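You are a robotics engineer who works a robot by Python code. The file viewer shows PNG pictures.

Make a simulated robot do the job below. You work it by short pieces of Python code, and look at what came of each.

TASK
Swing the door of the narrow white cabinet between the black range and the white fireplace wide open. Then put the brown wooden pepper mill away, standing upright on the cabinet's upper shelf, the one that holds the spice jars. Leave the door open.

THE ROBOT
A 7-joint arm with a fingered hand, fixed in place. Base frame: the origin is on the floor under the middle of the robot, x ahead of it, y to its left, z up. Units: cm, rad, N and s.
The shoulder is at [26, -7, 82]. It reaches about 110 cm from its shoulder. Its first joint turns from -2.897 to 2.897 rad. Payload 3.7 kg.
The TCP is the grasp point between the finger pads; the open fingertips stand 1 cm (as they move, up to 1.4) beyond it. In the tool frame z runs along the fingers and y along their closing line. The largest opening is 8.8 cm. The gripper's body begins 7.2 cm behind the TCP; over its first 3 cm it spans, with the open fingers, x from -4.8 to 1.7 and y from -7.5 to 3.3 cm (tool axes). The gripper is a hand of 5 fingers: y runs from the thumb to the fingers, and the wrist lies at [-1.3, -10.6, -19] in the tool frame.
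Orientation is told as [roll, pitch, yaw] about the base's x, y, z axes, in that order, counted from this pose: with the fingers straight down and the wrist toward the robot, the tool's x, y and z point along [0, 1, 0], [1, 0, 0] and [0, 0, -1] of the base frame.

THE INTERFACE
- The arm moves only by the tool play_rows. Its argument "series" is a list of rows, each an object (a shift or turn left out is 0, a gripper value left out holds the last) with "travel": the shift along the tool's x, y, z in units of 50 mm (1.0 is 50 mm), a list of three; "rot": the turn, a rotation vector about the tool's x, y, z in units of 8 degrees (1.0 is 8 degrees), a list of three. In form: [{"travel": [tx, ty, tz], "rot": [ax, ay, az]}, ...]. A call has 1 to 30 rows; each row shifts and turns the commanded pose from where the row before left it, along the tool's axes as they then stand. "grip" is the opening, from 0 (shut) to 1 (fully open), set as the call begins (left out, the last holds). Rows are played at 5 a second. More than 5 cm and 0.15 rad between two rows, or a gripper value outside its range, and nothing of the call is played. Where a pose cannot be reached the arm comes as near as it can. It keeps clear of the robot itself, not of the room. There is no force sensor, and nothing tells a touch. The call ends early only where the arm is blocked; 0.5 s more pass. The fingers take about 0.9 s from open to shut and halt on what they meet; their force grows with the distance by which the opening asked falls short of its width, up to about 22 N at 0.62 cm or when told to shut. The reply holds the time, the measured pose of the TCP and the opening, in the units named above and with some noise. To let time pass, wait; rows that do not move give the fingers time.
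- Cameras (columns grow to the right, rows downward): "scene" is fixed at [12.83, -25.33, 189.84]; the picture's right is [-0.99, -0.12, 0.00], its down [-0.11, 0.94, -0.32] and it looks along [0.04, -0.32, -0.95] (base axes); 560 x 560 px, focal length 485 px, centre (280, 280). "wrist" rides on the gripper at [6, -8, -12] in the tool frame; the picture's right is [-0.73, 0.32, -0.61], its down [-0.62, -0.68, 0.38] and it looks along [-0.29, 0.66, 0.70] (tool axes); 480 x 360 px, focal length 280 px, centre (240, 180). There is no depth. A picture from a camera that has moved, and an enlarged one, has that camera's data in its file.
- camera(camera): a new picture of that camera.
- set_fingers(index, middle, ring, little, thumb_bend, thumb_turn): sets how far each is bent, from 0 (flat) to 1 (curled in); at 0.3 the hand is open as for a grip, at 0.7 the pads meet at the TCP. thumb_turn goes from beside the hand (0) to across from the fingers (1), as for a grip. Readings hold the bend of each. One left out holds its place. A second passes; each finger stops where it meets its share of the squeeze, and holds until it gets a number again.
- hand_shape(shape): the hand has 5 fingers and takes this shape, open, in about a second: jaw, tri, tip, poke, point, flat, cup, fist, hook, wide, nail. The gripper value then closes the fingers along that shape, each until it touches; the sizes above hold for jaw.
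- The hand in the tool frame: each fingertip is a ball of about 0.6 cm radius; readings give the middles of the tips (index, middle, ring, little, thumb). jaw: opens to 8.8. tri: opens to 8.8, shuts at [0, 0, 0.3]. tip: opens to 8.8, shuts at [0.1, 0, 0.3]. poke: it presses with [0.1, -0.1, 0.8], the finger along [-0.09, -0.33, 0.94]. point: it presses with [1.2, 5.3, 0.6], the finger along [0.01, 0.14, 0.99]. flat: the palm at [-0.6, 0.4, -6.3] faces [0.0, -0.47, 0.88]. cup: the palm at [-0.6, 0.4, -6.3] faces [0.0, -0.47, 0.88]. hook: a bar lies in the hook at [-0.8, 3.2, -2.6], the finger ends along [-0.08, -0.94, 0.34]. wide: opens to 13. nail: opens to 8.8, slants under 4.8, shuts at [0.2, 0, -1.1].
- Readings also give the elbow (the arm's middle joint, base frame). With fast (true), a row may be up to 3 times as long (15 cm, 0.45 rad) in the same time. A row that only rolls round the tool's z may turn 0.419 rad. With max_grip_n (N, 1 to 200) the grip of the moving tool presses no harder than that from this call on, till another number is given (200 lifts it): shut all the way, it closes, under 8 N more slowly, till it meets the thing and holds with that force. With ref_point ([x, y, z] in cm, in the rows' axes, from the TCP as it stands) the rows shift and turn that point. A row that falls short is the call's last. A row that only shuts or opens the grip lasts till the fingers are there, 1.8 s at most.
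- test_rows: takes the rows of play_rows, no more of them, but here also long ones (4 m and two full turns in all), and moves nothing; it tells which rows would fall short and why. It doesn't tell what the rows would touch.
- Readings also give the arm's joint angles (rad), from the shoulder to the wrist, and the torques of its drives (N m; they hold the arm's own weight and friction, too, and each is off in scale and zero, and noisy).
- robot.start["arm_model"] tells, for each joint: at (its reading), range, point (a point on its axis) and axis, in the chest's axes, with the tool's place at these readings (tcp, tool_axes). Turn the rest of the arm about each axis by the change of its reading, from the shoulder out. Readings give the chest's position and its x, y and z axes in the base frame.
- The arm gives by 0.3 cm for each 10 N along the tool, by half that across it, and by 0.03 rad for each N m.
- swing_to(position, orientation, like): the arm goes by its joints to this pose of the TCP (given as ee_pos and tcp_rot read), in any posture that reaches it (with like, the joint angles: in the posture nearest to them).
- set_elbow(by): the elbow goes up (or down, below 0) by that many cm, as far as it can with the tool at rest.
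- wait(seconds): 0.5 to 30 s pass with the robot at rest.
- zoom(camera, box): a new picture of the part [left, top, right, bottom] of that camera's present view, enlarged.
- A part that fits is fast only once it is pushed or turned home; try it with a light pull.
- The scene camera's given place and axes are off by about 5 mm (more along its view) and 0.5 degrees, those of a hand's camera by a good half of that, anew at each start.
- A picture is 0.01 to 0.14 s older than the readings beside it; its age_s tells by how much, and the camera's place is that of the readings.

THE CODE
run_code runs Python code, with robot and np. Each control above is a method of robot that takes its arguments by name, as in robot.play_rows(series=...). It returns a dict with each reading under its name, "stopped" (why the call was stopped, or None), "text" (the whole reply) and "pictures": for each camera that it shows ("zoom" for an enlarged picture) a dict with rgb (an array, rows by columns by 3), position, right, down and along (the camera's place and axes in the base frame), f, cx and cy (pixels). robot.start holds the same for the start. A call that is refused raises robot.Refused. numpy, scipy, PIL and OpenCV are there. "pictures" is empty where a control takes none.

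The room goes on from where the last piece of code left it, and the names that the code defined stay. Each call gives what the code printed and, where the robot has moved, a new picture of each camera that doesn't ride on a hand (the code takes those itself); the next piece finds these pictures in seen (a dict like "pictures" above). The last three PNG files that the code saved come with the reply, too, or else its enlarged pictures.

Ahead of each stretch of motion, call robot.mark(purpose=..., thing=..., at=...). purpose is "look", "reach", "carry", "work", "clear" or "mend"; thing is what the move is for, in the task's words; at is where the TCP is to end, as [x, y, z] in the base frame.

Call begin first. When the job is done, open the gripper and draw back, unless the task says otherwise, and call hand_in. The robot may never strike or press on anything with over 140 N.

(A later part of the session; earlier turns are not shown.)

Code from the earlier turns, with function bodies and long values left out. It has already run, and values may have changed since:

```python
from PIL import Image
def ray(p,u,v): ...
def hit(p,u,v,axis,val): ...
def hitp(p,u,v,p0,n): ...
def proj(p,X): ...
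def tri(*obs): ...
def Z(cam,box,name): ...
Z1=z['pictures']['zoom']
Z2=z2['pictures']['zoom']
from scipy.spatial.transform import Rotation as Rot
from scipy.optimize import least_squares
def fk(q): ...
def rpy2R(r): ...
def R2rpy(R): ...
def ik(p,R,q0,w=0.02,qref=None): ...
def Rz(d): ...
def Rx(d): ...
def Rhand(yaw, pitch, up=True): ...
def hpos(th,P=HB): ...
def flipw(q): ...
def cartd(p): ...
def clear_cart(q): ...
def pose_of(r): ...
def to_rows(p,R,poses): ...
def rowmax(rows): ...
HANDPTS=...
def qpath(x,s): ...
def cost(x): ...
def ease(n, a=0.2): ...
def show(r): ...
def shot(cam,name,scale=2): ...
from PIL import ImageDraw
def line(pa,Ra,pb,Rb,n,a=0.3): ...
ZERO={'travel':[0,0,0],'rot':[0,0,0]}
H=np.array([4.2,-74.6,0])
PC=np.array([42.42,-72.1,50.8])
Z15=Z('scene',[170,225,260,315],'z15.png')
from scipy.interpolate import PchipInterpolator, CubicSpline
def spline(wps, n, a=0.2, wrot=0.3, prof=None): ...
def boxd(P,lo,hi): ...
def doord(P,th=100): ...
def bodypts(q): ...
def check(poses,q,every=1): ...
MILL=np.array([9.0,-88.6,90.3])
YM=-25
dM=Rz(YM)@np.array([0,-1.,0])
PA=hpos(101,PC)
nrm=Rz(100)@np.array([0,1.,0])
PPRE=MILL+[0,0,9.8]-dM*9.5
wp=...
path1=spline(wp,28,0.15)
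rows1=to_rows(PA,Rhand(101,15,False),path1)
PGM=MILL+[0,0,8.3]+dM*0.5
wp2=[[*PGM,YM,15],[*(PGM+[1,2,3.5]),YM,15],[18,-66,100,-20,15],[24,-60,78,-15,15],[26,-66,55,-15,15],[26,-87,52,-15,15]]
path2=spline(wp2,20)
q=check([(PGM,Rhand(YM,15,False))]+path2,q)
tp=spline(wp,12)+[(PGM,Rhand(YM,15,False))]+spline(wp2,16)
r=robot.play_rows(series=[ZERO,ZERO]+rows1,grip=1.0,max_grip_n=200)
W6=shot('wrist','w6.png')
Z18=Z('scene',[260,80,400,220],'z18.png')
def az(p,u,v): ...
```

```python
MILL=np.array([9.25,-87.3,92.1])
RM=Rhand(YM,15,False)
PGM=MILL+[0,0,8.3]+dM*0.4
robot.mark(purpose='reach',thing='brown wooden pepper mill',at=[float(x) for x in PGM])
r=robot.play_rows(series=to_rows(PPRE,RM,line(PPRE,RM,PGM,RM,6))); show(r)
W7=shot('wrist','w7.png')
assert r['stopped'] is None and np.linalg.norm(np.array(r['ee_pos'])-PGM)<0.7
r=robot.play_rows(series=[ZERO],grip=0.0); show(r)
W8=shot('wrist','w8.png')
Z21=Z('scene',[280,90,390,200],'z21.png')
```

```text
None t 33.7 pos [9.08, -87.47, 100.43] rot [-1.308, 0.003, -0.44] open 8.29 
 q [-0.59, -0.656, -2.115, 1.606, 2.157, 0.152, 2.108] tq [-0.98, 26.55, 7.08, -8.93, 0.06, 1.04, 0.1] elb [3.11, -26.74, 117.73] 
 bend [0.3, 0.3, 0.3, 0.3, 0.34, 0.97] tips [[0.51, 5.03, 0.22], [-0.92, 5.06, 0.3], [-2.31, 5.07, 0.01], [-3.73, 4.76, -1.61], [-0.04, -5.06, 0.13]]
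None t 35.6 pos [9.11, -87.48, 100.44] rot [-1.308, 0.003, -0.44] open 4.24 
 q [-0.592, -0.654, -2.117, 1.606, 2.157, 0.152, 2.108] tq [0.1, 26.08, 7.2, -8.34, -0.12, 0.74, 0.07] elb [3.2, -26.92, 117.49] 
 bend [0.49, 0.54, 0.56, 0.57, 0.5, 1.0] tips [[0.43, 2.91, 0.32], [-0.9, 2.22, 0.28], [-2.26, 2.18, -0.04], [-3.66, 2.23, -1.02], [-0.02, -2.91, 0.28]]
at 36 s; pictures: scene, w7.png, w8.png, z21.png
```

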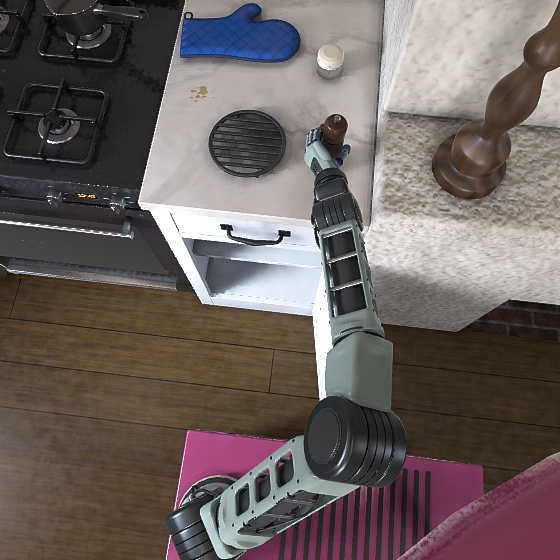

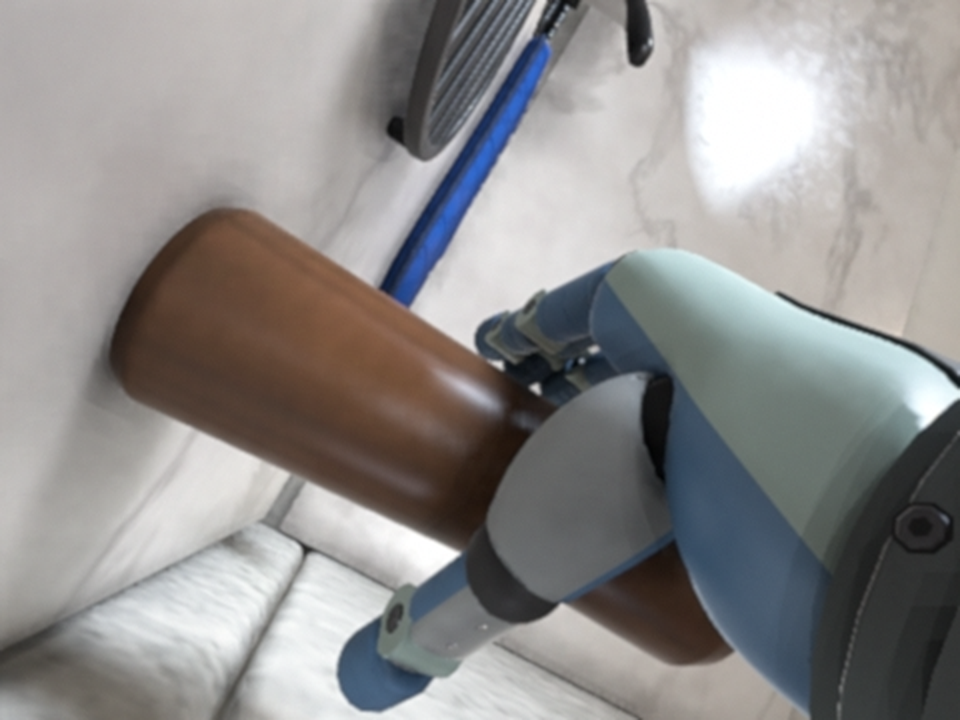

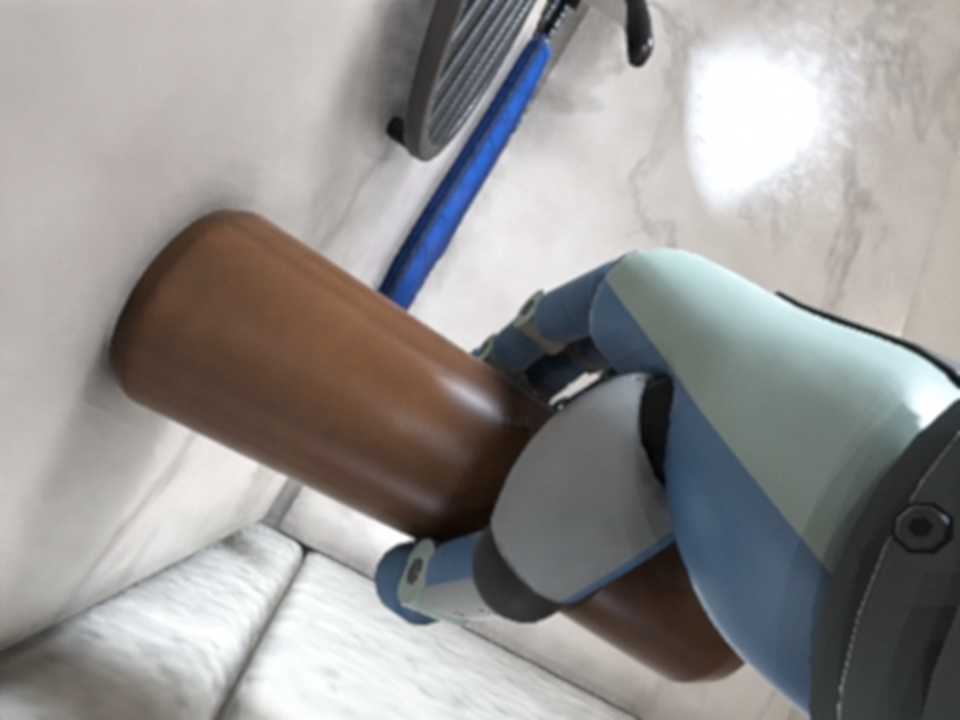

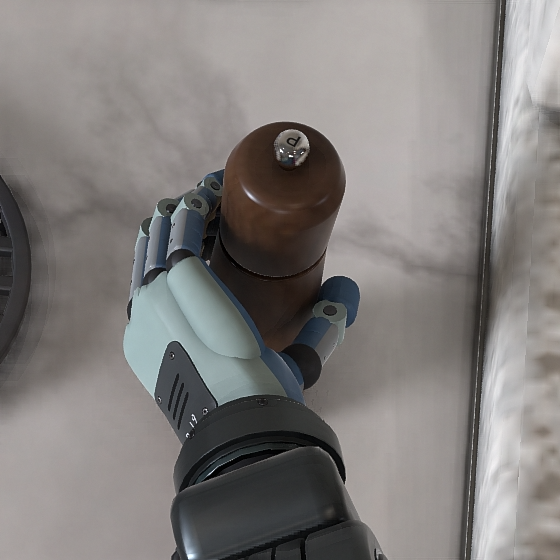

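```python
PF=np.array([28,-66.0,56.5])
wp2=[[*PGM,YM,15],[*(PGM+[0.6,1.0,3.2]),YM,15],[15,-73,104.2,-22,15],[21,-63.5,99,-20,15],[27,-62,80,-22,15],[28,-62.5,63,-25,15],[*PF,-25,15]]
path2=spline(wp2,30,0.2)
q=check(path2,np.array(r['joint angles']),2)
def millpts(p,R):
    b=p+R@(RM.T@(MILL-PGM)); return np.array([b+[0,0,h] for h in np.linspace(0,18,7)])
for p_,R_ in path2[::2]:
    m=millpts(p_,R_); print(p_,'base z',round(m[0,2],1),'edge gap',round(-( -73.0)+m[0,1]-2.8,1),'drawer handle',round(boxd(m,[16,-75,74],[34,-70,79]).min()-2.8,1))
rows2=to_rows(PGM,RM,path2); print(rowmax(rows2))
print(robot.test_rows(series=rows2)['text'])
```

```text
0 [  9.18 -87.53 101.21] [-0.58 -0.67 -2.09  1.59  2.14  0.13  2.11]  door 28.0/33.2 cntr  6.3/11.2 mantel  5.6/ 5.9 cart 55.8/49.2
2 [  9.7  -86.62 103.61] [-0.53 -0.66 -2.01  1.59  2.12  0.08  2.13]  door 30.5/35.6 cntr  8.8/13.6 mantel  6.1/ 8.2 cart 56.5/49.7
4 [ 11.08 -83.19 103.96] [-0.47 -0.57 -2.    1.7   2.16  0.14  2.15]  door 31.0/36.1 cntr 10.6/14.4 mantel  7.5/ 9.9 cart 54.1/51.3
6 [ 13.33 -76.94 104.17] [-0.29 -0.45 -1.88  1.88  2.17  0.23  2.19]  door 31.7/36.8 cntr 11.5/16.9 mantel  9.7/13.5 cart 49.7/49.7
8 [ 15.83 -71.35 104.02] [-0.07 -0.34 -1.71  2.03  2.17  0.32  2.26]  door 32.4/37.3 cntr 11.4/20.0 mantel 12.2/18.2 cart 45.9/46.7
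10 [ 18.84 -65.91 101.71] [ 0.21 -0.25 -1.47  2.2   2.25  0.44  2.23]  door 31.6/36.3 cntr 10.3/22.5 mantel 16.4/23.2 cart 40.8/42.4
12 [ 21.43 -63.34  98.32] [ 0.3  -0.18 -1.39  2.32  2.37  0.55  2.14]  door 30.0/34.3 cntr  9.4/22.8 mantel 19.8/26.4 cart 36.5/38.4
14 [ 23.64 -62.65  93.56] [-0.06 -0.18 -1.71  2.41  2.57  0.65  1.94]  door 27.4/31.4 cntr  8.2/21.7 mantel 22.2/28.5 cart 32.3/34.1
16 [ 25.57 -62.2   87.54] [-0.41 -0.32 -1.97  2.48  2.82  0.77  1.6 ]  door 23.7/27.1 cntr  7.1/21.0 mantel 24.2/30.4 cart 27.6/29.1
18 [ 26.84 -62.01  81.34] [-0.82 -0.39 -2.37  2.53  2.86  0.98  1.55]  door 20.6/23.6 cntr  7.0/21.2 mantel 26.6/31.7 cart 23.6/23.5
20 [ 27.41 -62.03  75.52] [-1.   -0.54 -2.57  2.54  2.86  1.15  1.5 ] X door 18.3/20.4 cntr  7.0/21.2 mantel 29.2/32.8 cart 20.8/18.8
22 [ 27.81 -62.17  69.57] [-1.01 -0.74 -2.57  2.52  2.86  1.28  1.35] X door 17.6/18.4 cntr  6.8/21.1 mantel 32.6/29.0 cart 19.0/14.4
24 [ 28.   -62.45  63.83] [-0.96 -0.97 -2.5   2.48  2.86  1.37  1.18] X door 18.1/17.4 cntr  6.4/20.8 mantel 36.6/22.6 cart 19.0/11.8
26 [ 28.   -63.85  59.51] [-1.   -1.07 -2.55  2.41  2.84  1.4   1.15]  door 18.0/15.0 cntr  6.7/19.8 mantel 38.5/20.1 cart 20.3/12.4
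28 [ 28.   -65.58  57.08] [-1.01 -1.13 -2.57  2.34  2.81  1.38  1.15]  door 17.7/13.4 cntr  7.7/18.7 mantel 39.1/18.9 cart 22.1/13.9
29 [ 28.  -66.   56.5] [-1.01 -1.14 -2.57  2.32  2.81  1.38  1.15]  door 17.6/13.0 cntr  8.1/18.4 mantel 39.3/18.7 cart 22.5/14.4
[  9.18 -87.53 101.21] base z 92.9 edge gap -17.0 drawer handle 16.8
[  9.7  -86.62 103.61] base z 95.3 edge gap -16.1 drawer handle 17.9
[ 11.08 -83.19 103.96] base z 95.7 edge gap -12.6 drawer handle 16.2
[ 13.33 -76.94 104.17] base z 95.9 edge gap -6.4 drawer handle 14.3
[ 15.83 -71.35 104.02] base z 95.7 edge gap -0.8 drawer handle 13.9
[ 18.84 -65.91 101.71] base z 93.4 edge gap 4.7 drawer handle 12.3
[ 21.43 -63.34  98.32] base z 90.0 edge gap 7.2 drawer handle 10.3
[ 23.64 -62.65  93.56] base z 85.3 edge gap 7.9 drawer handle 7.1
[ 25.57 -62.2   87.54] base z 79.2 edge gap 8.4 drawer handle 5.4
[ 26.84 -62.01  81.34] base z 73.0 edge gap 8.6 drawer handle 5.6
[ 27.41 -62.03  75.52] base z 67.2 edge gap 8.5 drawer handle 5.5
[ 27.81 -62.17  69.57] base z 61.3 edge gap 8.4 drawer handle 5.4
[ 28.   -62.45  63.83] base z 55.5 edge gap 8.1 drawer handle 5.1
[ 28.   -63.85  59.51] base z 51.2 edge gap 6.7 drawer handle 5.3
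[ 28.   -65.58  57.08] base z 48.8 edge gap 5.0 drawer handle 5.9
(np.float64(3.429906738769568), np.float64(0.01379393572650406))
would fall short: row 23, 24 (row 23: joint 4, 5 at its end (1 is at the shoulder); short by 1.1 cm and 0.017 rad; another posture of the arm reaches the last pose)
fingertips at the last pose, as now bent (base frame): [[30.7, -67.3, 55.9], [30.0, -67.4, 57.2], [29.9, -67.4, 58.7], [30.1, -66.8, 60.2], [25.4, -65.0, 56.4]]
at 36 s; pictures: scene
```

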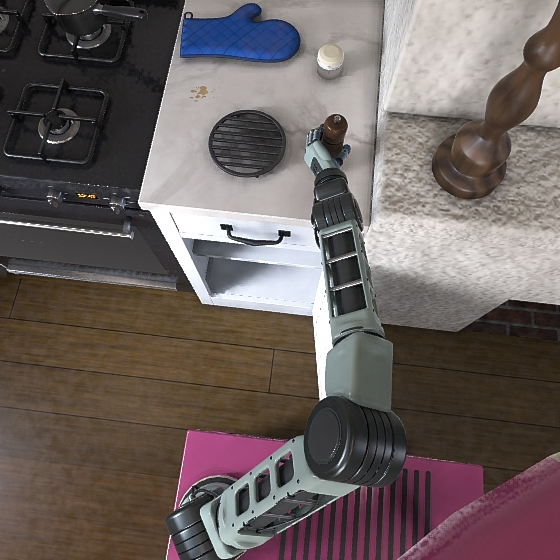

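```python
PF=np.array([27,-67.0,56.0]); YF=-14
wp2=[[*PGM,YM,15],[*(PGM+[0.6,1.0,3.2]),YM+1,15],[15,-73,104.2,-16,15],[20,-64,99,-11,15],[24.5,-63,80,-8,15],[26.5,-63.5,63,-11,15],[*PF,YF,15]]
path2=spline(wp2,30,0.2)
q=check(path2,np.array(r['joint angles']),2)
rows2=to_rows(PGM,RM,path2); print(rowmax(rows2))
print(robot.test_rows(series=rows2)['text'])
tp=spline(wp2,22)+[(np.array([27,-87,52.]),Rhand(YF,15,False))]
print(robot.test_rows(series=to_rows(PGM,RM,tp))['text'])
```

```text
0 [  9.18 -87.53 101.2 ] [-0.58 -0.67 -2.08  1.59  2.13  0.13  2.11]  door 28.0/33.1 cntr  6.3/11.2 mantel  5.6/ 5.9 cart 55.8/49.1
2 [  9.7  -86.64 103.61] [-0.51 -0.7  -1.94  1.59  2.09  0.05  2.12]  door 30.5/35.6 cntr  8.8/13.6 mantel  6.1/ 7.9 cart 56.5/48.6
4 [ 11.06 -83.3  103.96] [-0.41 -0.68 -1.85  1.69  2.07  0.06  2.12]  door 30.9/36.0 cntr 10.5/14.4 mantel  7.4/ 9.3 cart 54.2/49.5
6 [ 13.28 -77.18 104.16] [-0.22 -0.65 -1.68  1.85  2.06  0.09  2.13]  door 31.5/36.6 cntr 11.5/16.7 mantel  9.5/12.4 cart 50.0/49.0
8 [ 15.65 -71.6  104.05] [-0.05 -0.63 -1.52  1.99  2.05  0.11  2.14]  door 31.9/36.9 cntr 11.4/19.7 mantel 11.8/16.6 cart 46.3/47.2
10 [ 18.34 -66.09 101.6 ] [ 0.1  -0.58 -1.43  2.16  2.09  0.23  2.12]  door 30.4/35.3 cntr 10.5/22.0 mantel 15.5/21.1 cart 41.1/42.7
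12 [ 20.46 -63.85  98.  ] [ 0.11 -0.51 -1.48  2.27  2.16  0.36  2.05]  door 27.9/32.7 cntr  9.6/21.8 mantel 18.2/23.5 cart 37.0/38.7
14 [ 22.04 -63.39  92.97] [-0.03 -0.48 -1.66  2.34  2.26  0.51  1.92]  door 24.3/28.7 cntr  8.6/20.3 mantel 19.8/24.6 cart 32.9/34.2
16 [ 23.36 -63.11  86.79] [-0.23 -0.53 -1.88  2.41  2.37  0.63  1.71]  door 20.4/23.0 cntr  7.2/19.4 mantel 21.2/25.5 cart 28.5/29.0
18 [ 24.4 -63.   80.6] [-0.41 -0.64 -2.06  2.44  2.45  0.74  1.51]  door 17.3/17.9 cntr  7.3/19.5 mantel 23.7/26.3 cart 24.9/24.1
20 [ 25.24 -63.04  74.8 ] [-0.53 -0.76 -2.2   2.46  2.5   0.84  1.35]  door 15.6/14.2 cntr  7.3/19.5 mantel 27.0/28.0 cart 22.7/19.9
22 [ 25.93 -63.2   68.95] [-0.63 -0.9  -2.3   2.45  2.53  0.95  1.22]  door 15.5/12.1 cntr  7.0/19.4 mantel 30.2/28.1 cart 21.3/16.3
24 [ 26.47 -63.48  63.31] [-0.71 -1.04 -2.39  2.41  2.53  1.04  1.12]  door 16.0/11.0 cntr  6.6/19.2 mantel 33.3/25.8 cart 21.2/13.8
26 [ 26.81 -64.98  59.02] [-0.76 -1.15 -2.43  2.35  2.53  1.08  1.08]  door 16.1/ 8.8 cntr  7.1/18.3 mantel 35.5/23.5 cart 22.5/14.1
28 [ 26.97 -66.61  56.58] [-0.79 -1.2  -2.45  2.29  2.54  1.09  1.06]  door 16.0/ 7.2 cntr  8.2/17.5 mantel 36.6/22.0 cart 24.0/15.5
29 [ 27. -67.  56.] [-0.8  -1.22 -2.45  2.27  2.54  1.1   1.06]  door 16.0/ 6.9 cntr  8.6/17.3 mantel 36.9/21.7 cart 24.4/15.9
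(np.float64(3.369943179888904), np.float64(0.03043543361908448))
every row is in reach
fingertips at the last pose, as now bent (base frame): [[29.9, -67.8, 55.3], [29.3, -68.0, 56.7], [29.1, -68.0, 58.1], [29.3, -67.4, 59.6], [24.3, -66.5, 55.8]]
every row is in reach
fingertips at the last pose, as now bent (base frame): [[29.9, -87.8, 51.4], [29.2, -88.0, 52.7], [29.1, -88.0, 54.2], [29.3, -87.4, 55.7], [24.2, -86.5, 51.9]]
at 36 s; pictures: scene
```

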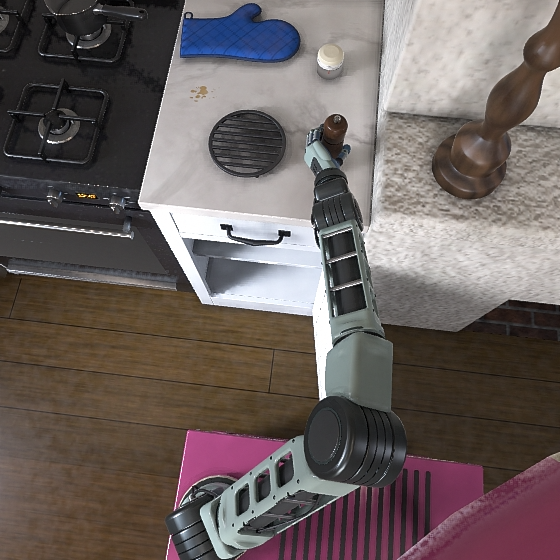

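```python
def ik_q3(p,R,q0,q3):
    def f(q):
        pp,RR,_,_=fk(q); return np.r_[(pp-p),30*Rot.from_matrix(RR@R.T).as_rotvec(),30*(q[2]-q3)]
    s=least_squares(f,q0); return s.x
def fore(q):
    p,R,pts,ax=fk(q); W=pts[5]; return np.array([W+(pts[4]-W)*s for s in np.linspace(0,1.45,30)])
for P,yw in (([27,-67,56],-14),([31,-67,56],-14),([27,-87,51],-14),([31,-87,51],-14),([31,-87,51],-22),([35,-87,51],-20),([22,-87,51],-25)):
    out=[]
    for q3 in (-2.55,-2.45,-2.35,-2.25,-2.15):
        qq=ik_q3(np.array(P,float),Rhand(yw,15,False),np.array([-0.8,-1.22,-2.45,2.27,2.54,1.1,1.06]),q3)
        out.append('q2 %.2f q5 %.2f gap %.1f'%(qq[1],qq[4],doord(fore(qq)).min()-4.5))
    print(P,yw,' | '.join(out))
```

```text
[27, -67, 56] -14 q2 -1.16 q5 2.54 gap 8.2 | q2 -1.22 q5 2.54 gap 6.5 | q2 -1.30 q5 2.56 gap 4.5 | q2 -1.40 q5 2.59 gap 2.1 | q2 -1.52 q5 2.65 gap -0.8
[31, -67, 56] -14 q2 -1.16 q5 2.63 gap 11.3 | q2 -1.22 q5 2.63 gap 9.3 | q2 -1.30 q5 2.64 gap 6.9 | q2 -1.40 q5 2.66 gap 4.0 | q2 -1.53 q5 2.70 gap 0.6
[27, -87, 51] -14 q2 -1.31 q5 2.47 gap 5.3 | q2 -1.36 q5 2.47 gap 3.7 | q2 -1.42 q5 2.47 gap 2.0 | q2 -1.49 q5 2.49 gap 0.1 | q2 -1.57 q5 2.52 gap -2.0
[31, -87, 51] -14 q2 -1.31 q5 2.55 gap 8.4 | q2 -1.36 q5 2.55 gap 6.6 | q2 -1.42 q5 2.55 gap 4.6 | q2 -1.49 q5 2.57 gap 2.3 | q2 -1.57 q5 2.60 gap -0.1
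[31, -87, 51] -22 q2 -1.31 q5 2.77 gap 10.5 | q2 -1.36 q5 2.76 gap 8.5 | q2 -1.42 q5 2.76 gap 6.3 | q2 -1.49 q5 2.76 gap 3.9 | q2 -1.57 q5 2.77 gap 1.1
[35, -87, 51] -20 q2 -1.31 q5 2.79 gap 13.0 | q2 -1.36 q5 2.78 gap 10.8 | q2 -1.42 q5 2.78 gap 8.4 | q2 -1.49 q5 2.78 gap 5.7 | q2 -1.57 q5 2.79 gap 2.7
[22, -87, 51] -25 q2 -1.31 q5 2.68 gap 4.5 | q2 -1.36 q5 2.67 gap 2.9 | q2 -1.42 q5 2.68 gap 1.3 | q2 -1.49 q5 2.68 gap -0.6 | q2 -1.57 q5 2.70 gap -2.6
at 36 s; pictures: none, as the robot has not moved
```

```python
PF=np.array([31,-67.0,56.0]); YF=-14
wp2=[[*PGM,YM,15],[*(PGM+[0.6,1.0,3.2]),YM+1,15],[15,-73,104.2,-15,15],[20.5,-64.5,99,-9,15],[26.5,-63.5,80,-6,15],[30,-64,63,-10,15],[*PF,YF,15]]
path2=spline(wp2,30,0.2)
rows2=to_rows(PGM,RM,path2); print(rowmax(rows2))
t=robot.test_rows(series=rows2)['text']; print(t); assert 'every row is in reach' in t
robot.mark(purpose='carry',thing='brown wooden pepper mill',at=[31,-86,50.7])
r=robot.play_rows(series=rows2); show(r)
W9=shot('wrist','w9.png')
Z22=Z('scene',[170,200,400,430],'z22.png')
```

```text
(np.float64(3.3820334891652672), np.float64(0.034767398228634304))
every row is in reach
fingertips at the last pose, as now bent (base frame): [[33.9, -67.8, 55.4], [33.2, -68.0, 56.7], [33.1, -68.0, 58.1], [33.3, -67.4, 59.7], [28.2, -66.5, 55.8]]
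None t 42.1 pos [31.02, -66.91, 56.07] rot [-1.306, 0.004, -0.244] open 2.31 
 q [-0.86, -1.237, -2.417, 2.288, 2.639, 1.141, 0.997] tq [-0.51, 28.4, 9.5, 0.98, -0.8, 0.73, 0.0] elb [-1.54, -43.11, 94.05] 
 bend [0.62, 0.7, 0.64, 0.63, 0.59, 1.0] tips [[0.46, 1.61, 0.24], [-0.9, 0.77, 0.01], [-2.29, 1.35, 0.01], [-3.51, 1.76, -1.03], [-0.03, -1.28, 0.12]]
at 42 s; pictures: scene, w9.png, z22.png
```

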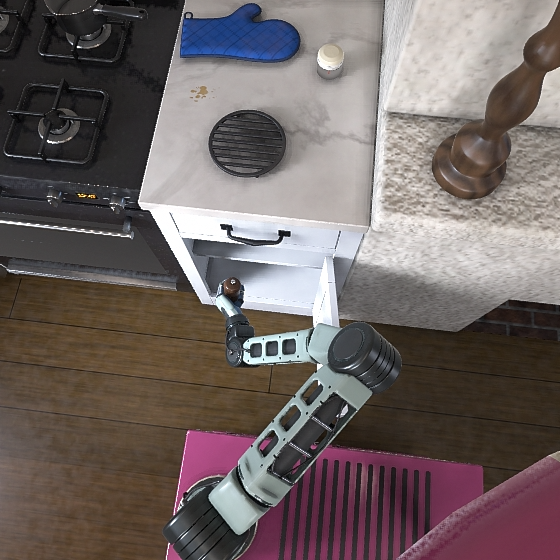

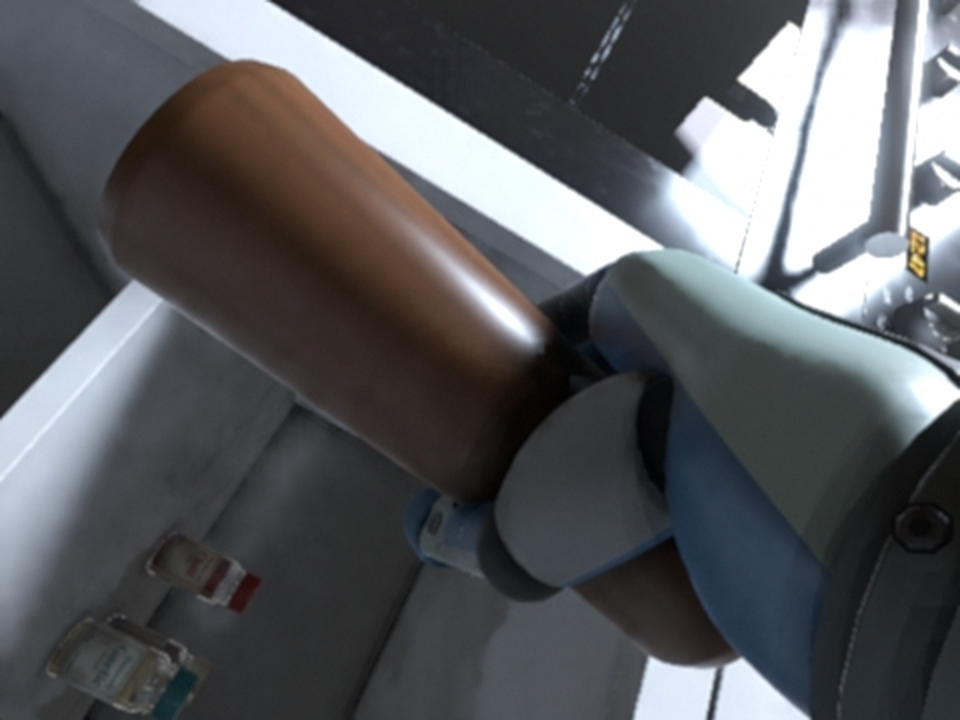

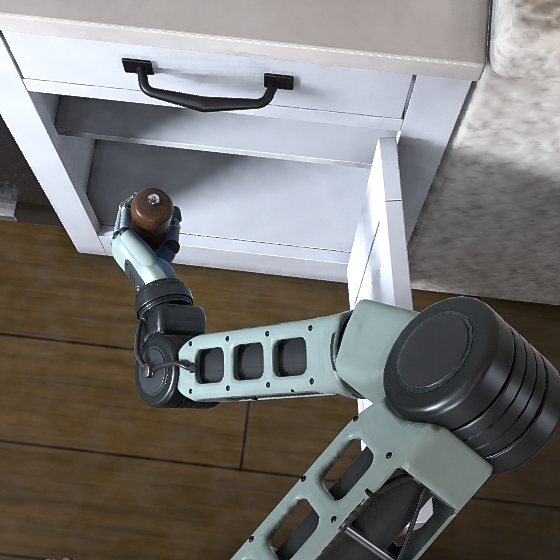

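```python
Z23=Z('scene',[205,265,265,325],'z23.png')
Z24=Z('wrist',[30,10,330,235],'z24.png')
Z25=Z('wrist',[220,210,420,360],'z25.png')
for q_ in (Z24,Z25): print(q_['f'],q_['cx'],q_['cy'],q_['rgb'].shape)
```

```text
448.3 336.0 272.0 (360, 480, 3)
672.5 48.0 -72.0 (360, 480, 3)
at 42 s; pictures: z23.png, z24.png, z25.png
```

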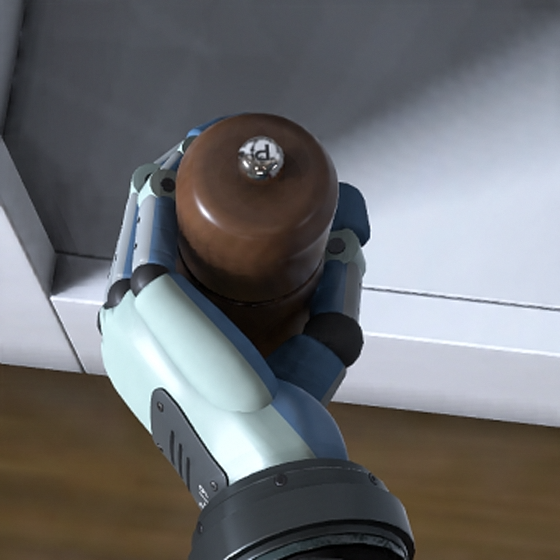

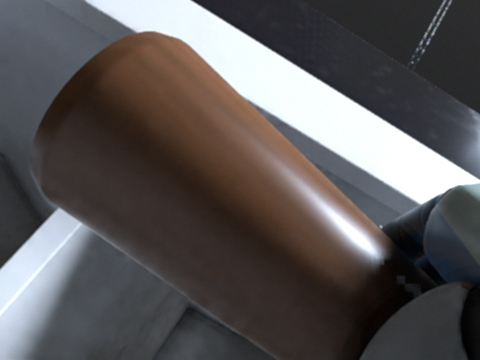

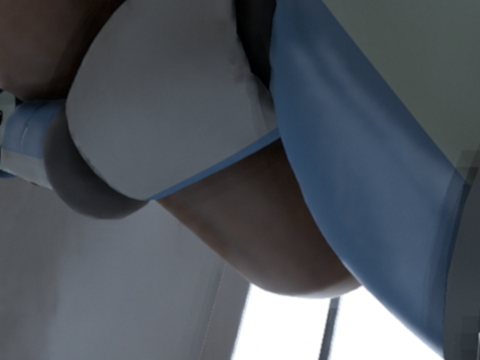

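```python
import cv2
from scipy.ndimage import map_coordinates, gaussian_filter
def refine(pic,pts,scale):
    # snap hand-picked outline points to the strongest colour edge
    im=gaussian_filter(pic['rgb'].astype(float),(0.6,0.6,0)); out=[]
    gy,gx=np.gradient(im,axis=(0,1))
    for u,v in pts:
        u=u/scale-0.5; v=v/scale-0.5
        y0,x0=int(round(v)),int(round(u)); a=gx[y0-2:y0+3,x0-2:x0+3].ravel(); b=gy[y0-2:y0+3,x0-2:x0+3].ravel()
        w_,V=np.linalg.eigh(np.array([[a@a,a@b],[a@b,b@b]])); n=V[:,1]
        ts=np.linspace(-2,2,41)
        g=np.array([map_coordinates(gx[...,c]*n[0]+gy[...,c]*n[1],[v+ts*n[1],u+ts*n[0]],order=1) for c in range(3)])
        m=(g**2).sum(0); t=(ts*m**2).sum()/(m**2).sum()
        out.append((u+t*n[0]+0.5,v+t*n[1]+0.5))
    return out
s6=refine(W6,[(137,510),(141,490),(155,468),(175,440),(200,410),(225,395),(245,399),(280,418),(380,480),(420,506),(460,533),(146,529),(180,546),(220,563),(300,598),(355,621),(475,675),(500,692),(530,707),(560,706),(580,684),(594,630),(585,604)],2)
s7=refine(W7,[(111,355),(117,320),(135,285),(165,250),(195,221),(228,208),(255,213),(300,238),(350,269),(430,322),(465,346),(128,393),(170,417),(220,442),(320,490),(380,516),(440,541),(590,618),(630,645),(680,664),(715,661)],2)
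s9=refine(W9,[(104,200),(115,165),(140,127),(175,93),(210,69),(245,60),(280,68),(320,103),(350,132),(400,174),(450,218),(500,266),(530,298),(110,250),(150,288),(200,326),(250,363),(330,418),(370,448),(410,476),(590,600),(620,628),(660,660),(690,666),(720,665)],2)
HS=np.array([0,0.5,2.5,6,9,12.3,15.0,16.2,17.0])
def sd(rays,base,axis,rs,top):
    hs=HS.copy(); hs[-3:]+=top
    poly=np.array([[0,0]]+[[r_,h] for r_,h in zip(rs,hs)]+[[0,hs[-1]]])
    out=[]
    for o,d in rays:
        t0=(base+axis*8-o)@d; T=np.linspace(t0-11,t0+11,221); X=o+T[:,None]*d-base
        h=X@axis; rr=np.linalg.norm(X-h[:,None]*axis,axis=1); Pp=np.c_[rr,h]
        A=poly[:-1];B=poly[1:];AB=B-A
        s=np.clip(((Pp[:,None]-A)*AB).sum(2)/(AB**2).sum(1),0,1); dist=np.linalg.norm(Pp[:,None]-(A+s[...,None]*AB),axis=2).min(1)
        ins=(h>0)&(h<hs[-1])&(rr<np.interp(h,hs,rs))
        out.append(np.where(ins,-dist,dist).min())
    return np.array(out)
RS0=np.array([2.45,2.76,2.75,2.5,2.33,2.15,2.35,2.1,1.3])
r67=[ray(W6,*p_) for p_ in s6]+[ray(W7,*p_) for p_ in s7]
UP=np.array([0,0,1.])
def f1(x): return np.r_[sd(r67,x[:3],UP,x[3:12],x[12]),0.15*(x[3:12]-RS0),0.1*x[12],0.1*(x[:3]-MILL)]
s1=least_squares(f1,np.r_[MILL,RS0,0],loss='soft_l1',f_scale=0.05,diff_step=None); print(s1.x,np.abs(s1.fun).max(),np.std(s1.fun))
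RS=s1.x[3:12];TOP=s1.x[12];MB=s1.x[:3]
r9=[ray(W9,*p_) for p_ in s9]
def axv(a,b): v=np.array([a,b,1.]); return v/np.linalg.norm(v)
def f2(x): return sd(r9,x[:3],axv(x[3],x[4]),RS,TOP)
s2=least_squares(f2,np.array([31.5,-65,47.7,0,0]),loss='soft_l1',f_scale=0.05); print(s2.x,np.degrees(s2.x[3:]),s2.fun)
kn=s2.x[:3]+axv(*s2.x[3:])*(109.8-MB[2]); print('knob',kn,proj(Z23,kn),'seen (261,158)', 'start', proj(Z18,[MB[0],MB[1],109.8]),'seen (302,152)')
```

```text
[  9.3  -86.89  92.15   2.58   2.72   2.63   2.44   2.29   2.11   2.19
   2.15   1.02  -0.18] 0.19418691496380366 0.045035414285754645
[ 32.92 -63.25  47.56  -0.14  -0.08] [-8.   -4.43] [-0.04 -0.02 -0.   -0.01  0.01  0.01  0.03  0.02  0.01  0.03  0.03  0.02
 -0.02 -0.02  0.02  0.04  0.04  0.08  0.03  0.02  0.03  0.01  0.01 -0.29
 -0.42]
knob [ 30.49 -64.59  64.99] [256.28 180.48] seen (261,158) start [299.35 153.01] seen (302,152)
at 42 s; pictures: none, as the robot has not moved
```

```python
def outline(pic,base,axis,rs,top,d,scale=1,col='red'):
    hs=HS.copy(); hs[-3:]+=top
    e1=np.cross(axis,[0,1,0]);e1/=np.linalg.norm(e1);e2=np.cross(axis,e1)
    for h,r_ in zip(hs,rs):
        P=[tuple(proj(pic,base+axis*h+r_*(np.cos(a)*e1+np.sin(a)*e2))*scale) for a in np.linspace(0,2*np.pi,60)]
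        d.line(P,fill=col,width=1)
def ov(pic,base,axis,name,scale,pts=()):
    im=Image.fromarray(pic['rgb']); im=im.resize((im.width*scale,im.height*scale),Image.LANCZOS); d=ImageDraw.Draw(im)
    outline(pic,base,axis,RS,TOP,d,scale)
    for u,v in pts: d.ellipse([u*scale-2,v*scale-2,u*scale+2,v*scale+2],fill='lime')
    im.save(name)
ov(W7,MB,UP,'o7.png',2,s7); ov(W9,s2.x[:3],axv(*s2.x[3:]),'o9.png',2,s9); ov(Z23,s2.x[:3],axv(*s2.x[3:]),'o23.png',1)
```

```text
at 42 s; pictures: o7.png, o9.png, o23.png
```

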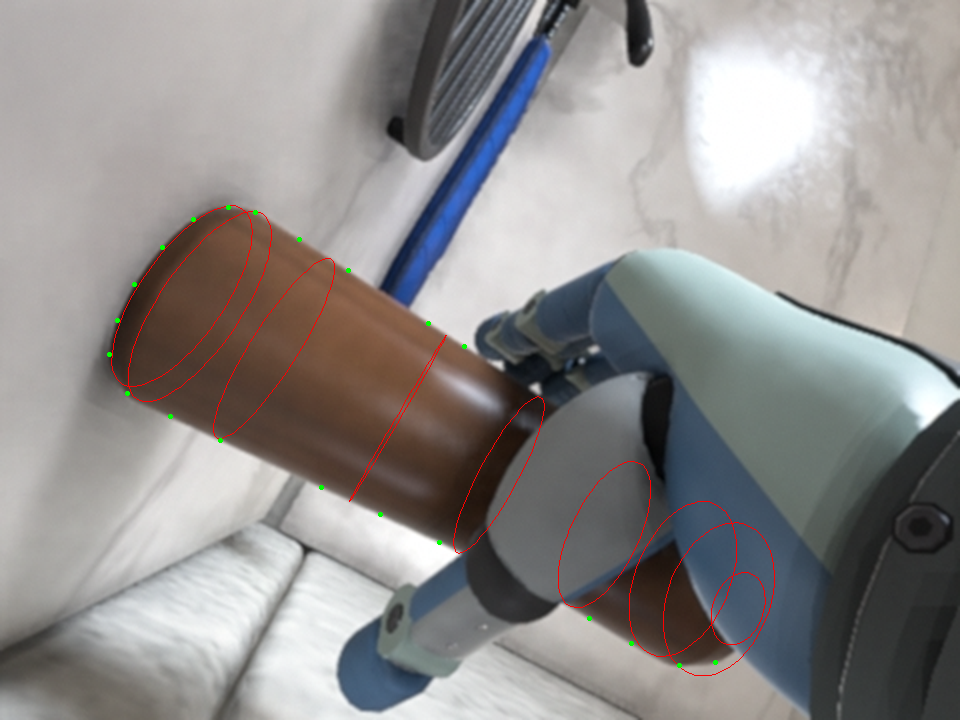

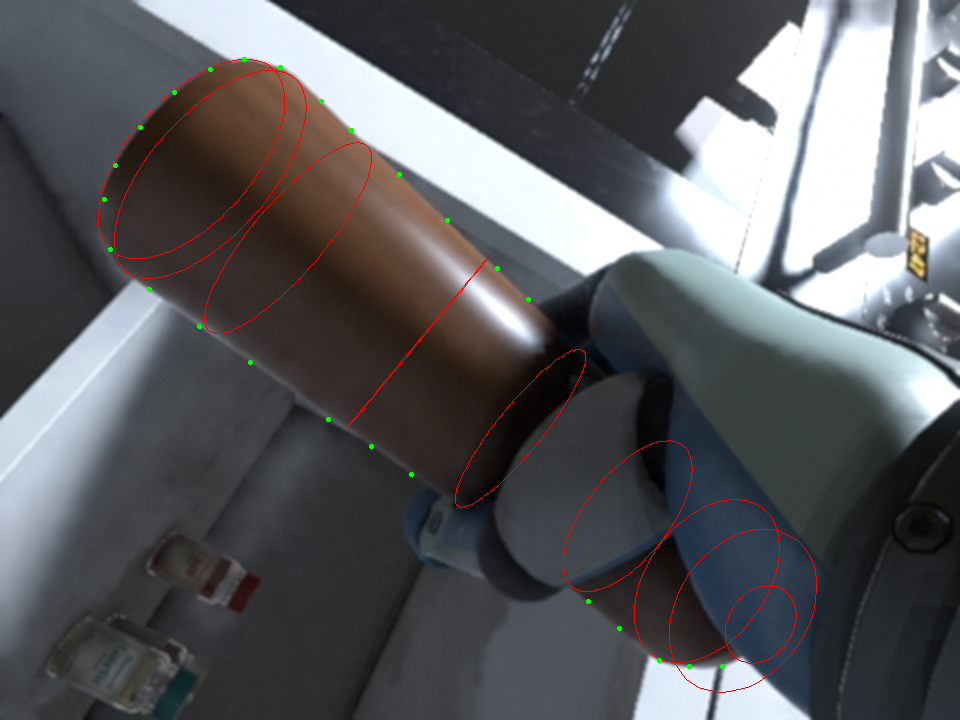

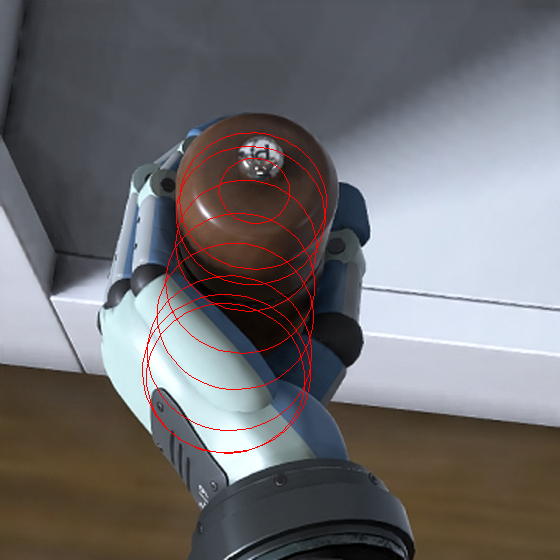

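```python
def prof(x):
    r0,r1,r2,r3,r4,r5,rh,hh,ht,rt=x
    P=[[0,0],[r0,0],[r1,0.5],[r2,2.5],[r3,6],[r4,9],[r5,12.0]]
    for a in np.linspace(0,np.pi/2,6): P.append([rt+(rh-rt)*np.cos(a),hh+(ht-hh)*np.sin(a)])
    P.append([0,ht]); return np.array(P)
def sd2(rays,base,axis,poly):
    out=[];A=poly[:-1];AB=poly[1:]-A
    for o,d in rays:
        t0=(base+axis*8-o)@d; T=np.linspace(t0-11,t0+11,331); X=o+T[:,None]*d-base
        h=X@axis; rr=np.linalg.norm(X-h[:,None]*axis,axis=1); Pp=np.c_[rr,h]
        s=np.clip(((Pp[:,None]-A)*AB).sum(2)/(AB**2).sum(1),0,1); dist=np.linalg.norm(Pp[:,None]-(A+s[...,None]*AB),axis=2).min(1)
        ins=(h>0)&(h<poly[-1,1])&(rr<np.interp(h,poly[1:-1,1],poly[1:-1,0]))
        out.append(np.where(ins,-dist,dist).min())
    return np.array(out)
def adj(pic,c):
    B=np.c_[pic['right'],pic['down'],pic['along']]; B2=B@Rot.from_rotvec(np.radians(c[3:6])).as_matrix()
    q_=dict(pic); q_['position']=pic['position']+B@c[:3]; q_['right'],q_['down'],q_['along']=B2.T; return q_
sZ2=refine(Z2,[(198,215),(205,184),(225,161),(255,153),(285,162),(305,187),(311,215),(301,250),(188,305),(178,350),(168,400),(180,428),(222,446),(262,432),(281,400),(288,330)],1)
sZ23=refine(Z23,[(177,200),(181,165),(205,130),(255,112),(300,124),(328,155),(338,195),(331,232)],1)
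def unpack(x): return x[:3],x[3:13],x[13],x[14:19],x[19:25],x[25:31]
def pd(pic,u,v,X):
    o,d=ray(pic,u,v); e=(X-o)-((X-o)@d)*d; return np.array([e@pic['right'],e@pic['down']])
PR0=np.array([2.5,2.72,2.63,2.44,2.29,2.11,2.3,15,16.7,1.0])
def fj(x):
    mb,pr,hk,hp,cw,cs=unpack(x); poly=prof(pr); ax=axv(hp[3],hp[4])
    w6,w7,w9,z2_,z23=adj(W6,cw),adj(W7,cw),adj(W9,cw),adj(Z2,cs),adj(Z23,cs)
    res=[sd2([ray(w6,*p_) for p_ in s6]+[ray(w7,*p_) for p_ in s7]+[ray(z2_,*p_) for p_ in sZ2],mb,UP,poly),
         sd2([ray(w9,*p_) for p_ in s9]+[ray(z23,*p_) for p_ in sZ23],hp[:3],ax,poly),
         pd(z2_,260,176,mb+UP*hk),pd(w6,596/2,668/2,mb+UP*hk),pd(z23,261,158,hp[:3]+ax*hk),
         0.05*(pr-PR0),0.05*cw[:3]/0.3,0.05*cw[3:]/0.3,0.05*cs[:3]/0.5,0.05*cs[3:]/0.5]
    return np.concatenate(res)
x0=np.r_[MB,PR0,17.6,s2.x,np.zeros(12)]
sj=least_squares(fj,x0,loss='soft_l1',f_scale=0.06,diff_step=None,max_nfev=25)
mb,pr,hk,hp,cw,cs=unpack(sj.x); print(mb,pr,hk,'\nheld',hp[:3],np.degrees(np.arctan(hp[3:])),'\n',cw,cs,np.std(sj.fun),np.abs(sj.fun).max())
# shelf: front top edge seen from both cameras
w9=adj(W9,cw); z15=adj(Z15,cs)
for pic,zp in ((W9,Z15),(w9,z15)):
    o1,d1=ray(zp,400,204)
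    for u,v in ((0,483),(80,389),(160,299)):
        o2,d2=ray(pic,u/2,v/2)
        t=np.linalg.solve(np.c_[d1[1:],-d2[1:]],(o2-o1)[1:]); print('shelf edge',o2+t[1]*d2)
for u,v in ((152,565),(55,655),(295,402)): print('on shelf',hit(w9,u/2,v/2,2,42.2))
```

```text
[  9.38 -87.    92.09] [ 2.57  2.76  2.66  2.5   2.3   2.16  2.39 15.1  16.59  1.31] 17.55690605209846 
held [ 32.99 -63.07  47.6 ] [-7.19 -7.58] 
 [ 0.14  0.06 -0.03  0.19 -0.14  0.87] [-0.05  0.02  0.51  0.02 -0.14  0.13] 0.030607289793446523 0.14543651073626646
shelf edge [ 24.9  -81.27  41.12]
shelf edge [ 29.72 -81.35  40.91]
shelf edge [ 35.35 -81.39  40.82]
shelf edge [ 25.11 -81.39  40.82]
shelf edge [ 29.98 -81.44  40.67]
shelf edge [ 35.67 -81.45  40.64]
on shelf [  23.26 -111.2    42.2 ]
on shelf [  16.51 -101.68   42.2 ]
on shelf [  46.35 -126.98   42.2 ]
at 42 s; pictures: none, as the robot has not moved
```

```python
p9,R9=pose_of(r)
b_tool=R9.T@(np.array([33.0,-63.1,47.6])-p9); a_tool=R9.T@axv(np.tan(np.radians(-7.3)),np.tan(np.radians(-7.2)))
print(b_tool,a_tool)
def upright(Rnom,a_tool):
    a=Rnom@a_tool; v=np.cross(a,UP); return Rot.from_rotvec(v/np.linalg.norm(v)*np.arcsin(np.linalg.norm(v))).as_matrix()@Rnom
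ZS=40.9
RF=Rhand(YF,15,False)
for yw in (-14,-18):
    RP=upright(Rhand(yw,15,False),a_tool)
    for B in ([33,-87.5,ZS],[33,-86.5,ZS]):
        P=np.array(B)-RP@b_tool
        qq,e=ik(P,RP,np.array(r['joint angles'])); f_=fore(qq)
        print(yw,B,P,qq,round(e,2),'door',doord(f_).min()-4.5,'front',boxd(f_,[-1.6,-140,68.5],[51.5,-70,92]).min()-4.5,'cam',P+RP@np.array([6,-8,-12]),'wr',fk(qq)[2][5])
        print(robot.test_rows(series=to_rows(PF,RF,[(P,RP)]))['text'].split('\n')[0])
```

```text
[ 9.26  1.03 -1.81] [-0.99 -0.1  -0.11]
-14 [33, -87.5, 40.9] [ 32.13 -90.21  49.96] [-1.1  -1.44 -2.44  1.56  2.54  0.84  1.09] 0.0 door 6.2958668379355345 front 2.3961631146004407 cam [ 27.13 -75.92  46.13] wr [ 26.89 -69.55  54.33]
every row is in reach
-14 [33, -86.5, 40.9] [ 32.13 -89.21  49.96] [-1.09 -1.43 -2.45  1.6   2.54  0.86  1.08] 0.0 door 6.26773594703632 front 2.9817674339400417 cam [ 27.13 -74.92  46.13] wr [ 26.89 -68.55  54.33]
every row is in reach
-18 [33, -87.5, 40.9] [ 31.95 -90.14  49.96] [-1.11 -1.44 -2.44  1.57  2.64  0.89  1.03] 0.0 door 7.002230202329116 front 2.5352103808462862 cam [ 27.95 -75.54  46.13] wr [ 28.16 -69.17  54.33]
every row is in reach
-18 [33, -86.5, 40.9] [ 31.95 -89.14  49.96] [-1.1  -1.43 -2.44  1.61  2.64  0.91  1.02] 0.0 door 6.967452893235 front 3.1247281469789234 cam [ 27.95 -74.54  46.13] wr [ 28.16 -68.17  54.33]
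every row is in reach
at 42 s; pictures: scene
```

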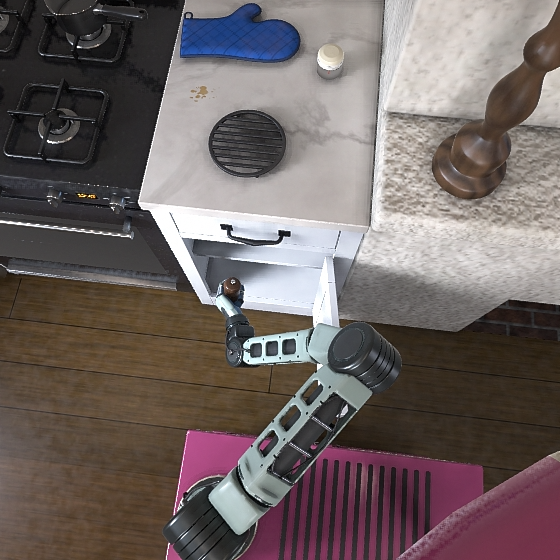

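```python
RP=upright(Rhand(-16,15,False),a_tool)
B0=PF+RF@b_tool; BH=np.array([33,-87.3,ZS+1.6])
rv=Rot.from_matrix(RP@RF.T).as_rotvec(); path3=[]
for s in ease(14,0.3):
    sr=min(1,s/0.7); sr=sr*sr*(3-2*sr)
    R_=Rot.from_rotvec(rv*sr).as_matrix()@RF
    B=B0+(BH-B0)*np.array([s,s,0.65*(1-(1-s)**2.5)+0.35*s])
    path3.append((B-R_@b_tool,R_)); print(B,B+R_@a_tool*18.3)
rows3=to_rows(PF,RF,path3); print(rowmax(rows3))
t=robot.test_rows(series=rows3)['text']; assert 'every row is in reach' in t
robot.mark(purpose='carry',thing='brown wooden pepper mill',at=[float(x) for x in path3[-1][0]-[0,0,1.6]])
r=robot.play_rows(series=rows3); show(r); print(path3[-1][0],R2rpy(RP))
W10=shot('wrist','w10.png')
Z26=Z('scene',[185,220,275,310],'z26.png')
```

```text
[ 33.01 -63.81  47.28] [ 30.65 -66.01  65.3 ]
[ 33.01 -64.92  46.85] [ 30.71 -67.06  64.88]
[ 33.01 -66.55  46.27] [ 30.88 -68.53  64.33]
[ 33.01 -68.7   45.57] [ 31.22 -70.35  63.71]
[ 33.01 -70.89  44.95] [ 31.65 -72.13  63.16]
[ 33.   -73.07  44.41] [ 32.11 -73.89  62.67]
[ 33.   -75.26  43.96] [ 32.53 -75.69  62.24]
[ 33.   -77.45  43.57] [ 32.85 -77.59  61.87]
[ 33.   -79.64  43.25] [ 33.   -79.64  61.55]
[ 33.   -81.82  42.98] [ 33.   -81.82  61.28]
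[ 33.   -83.97  42.77] [ 33.   -83.97  61.07]
[ 33.   -85.6   42.63] [ 33.   -85.6   60.93]
[ 33.   -86.71  42.54] [ 33.   -86.71  60.84]
[ 33.  -87.3  42.5] [ 33.  -87.3  60.8]
(np.float64(2.2006205207487897), np.float64(0.034976400078671095))
None t 45.2 pos [32.26, -89.74, 51.57] rot [-1.457, 0.096, -0.286] open 2.29 
 q [-1.093, -1.403, -2.429, 1.614, 2.615, 0.873, 1.044] tq [-0.25, 36.4, 10.7, -2.23, -0.6, 1.14, -0.16] elb [6.98, -49.52, 86.87] 
 bend [0.62, 0.7, 0.64, 0.64, 0.59, 1.0] tips [[0.46, 1.61, 0.24], [-0.9, 0.77, 0.01], [-2.29, 1.35, 0.01], [-3.48, 1.53, -1.09], [-0.07, -1.44, 0.19]]
[ 32.04 -89.98  51.56] [-1.46  0.1  -0.29]
at 45 s; pictures: scene, w10.png, z26.png
```

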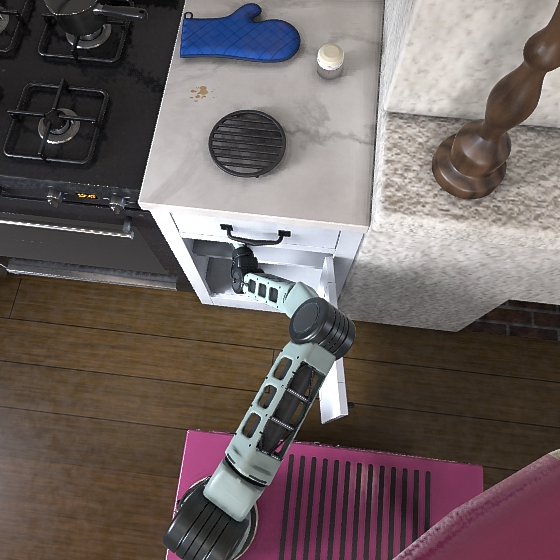

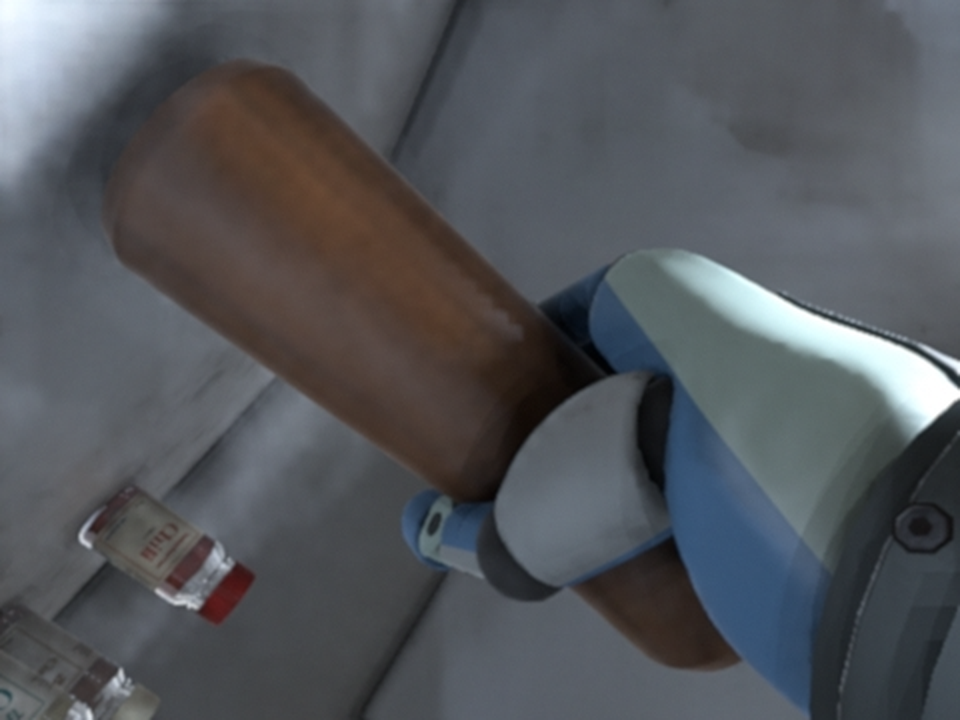

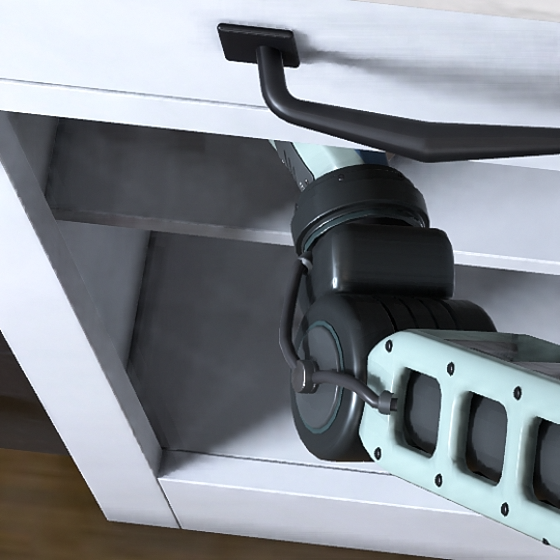

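```python
w10=adj(W10,cw)
for pic in (W10,w10):
    print([hit(pic,u/2,v/2,0,48.5) for u,v in ((462,2),(428,80),(394,158))])
    print('back line',[hit(pic,u/2,v/2,1,-131.0) for u,v in ((270,381),(175,486),(90,583))])
print('jar cap',tri((w9,245/2,592/2),(w10,227/2,593/2)))
print('jar base',tri((w9,160/2,553/2),(w10,102/2,513/2)))
p,R=pose_of(r); print('mill base',p+R@b_tool,R@a_tool)
```

```text
[array([ 48.5 , -92.32,  41.26]), array([ 48.5 , -96.96,  41.28]), array([  48.5 , -103.58,   41.3 ])]
back line [array([  39.42, -131.  ,   41.95]), array([  27.37, -131.  ,   42.16]), array([  18.28, -131.  ,   42.47])]
[array([ 48.5 , -92.  ,  41.51]), array([ 48.5 , -96.59,  41.48]), array([  48.5 , -103.14,   41.44])]
back line [array([  39.72, -131.  ,   41.63]), array([  27.64, -131.  ,   41.7 ]), array([  18.53, -131.  ,   41.91])]
jar cap (array([  24.48, -115.85,   50.15]), [0.0, 0.0])
jar base (array([  24.23, -115.54,   41.36]), [0.05, 0.05])
mill base [ 33.23 -87.05  42.51] [-0. -0.  1.]
at 45 s; pictures: none, as the robot has not moved
```

```python
PH=path3[-1][0]; PD=PH-[0,0,1.55]
r=robot.play_rows(series=to_rows(PH,RP,line(PH,RP,PD,RP,5,0.4))); show(r)
W11=shot('wrist','w11.png')
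p,R=pose_of(r); print('mill base',p+R@b_tool,R@a_tool)
```

```text
None t 46.4 pos [32.14, -89.81, 50.17] rot [-1.458, 0.095, -0.29] open 2.3 
 q [-1.1, -1.426, -2.44, 1.592, 2.597, 0.878, 1.056] tq [0.33, 32.38, 7.78, -1.37, 0.17, 0.35, -0.04] elb [7.27, -49.62, 85.25] 
 bend [0.62, 0.7, 0.64, 0.64, 0.59, 1.0] tips [[0.46, 1.61, 0.24], [-0.9, 0.77, 0.01], [-2.29, 1.35, 0.01], [-3.56, 1.58, -1.12], [-0.07, -1.44, 0.19]]
mill base [ 33.12 -87.13  41.11] [-0.  0.  1.]
at 46 s; pictures: scene, w11.png
```

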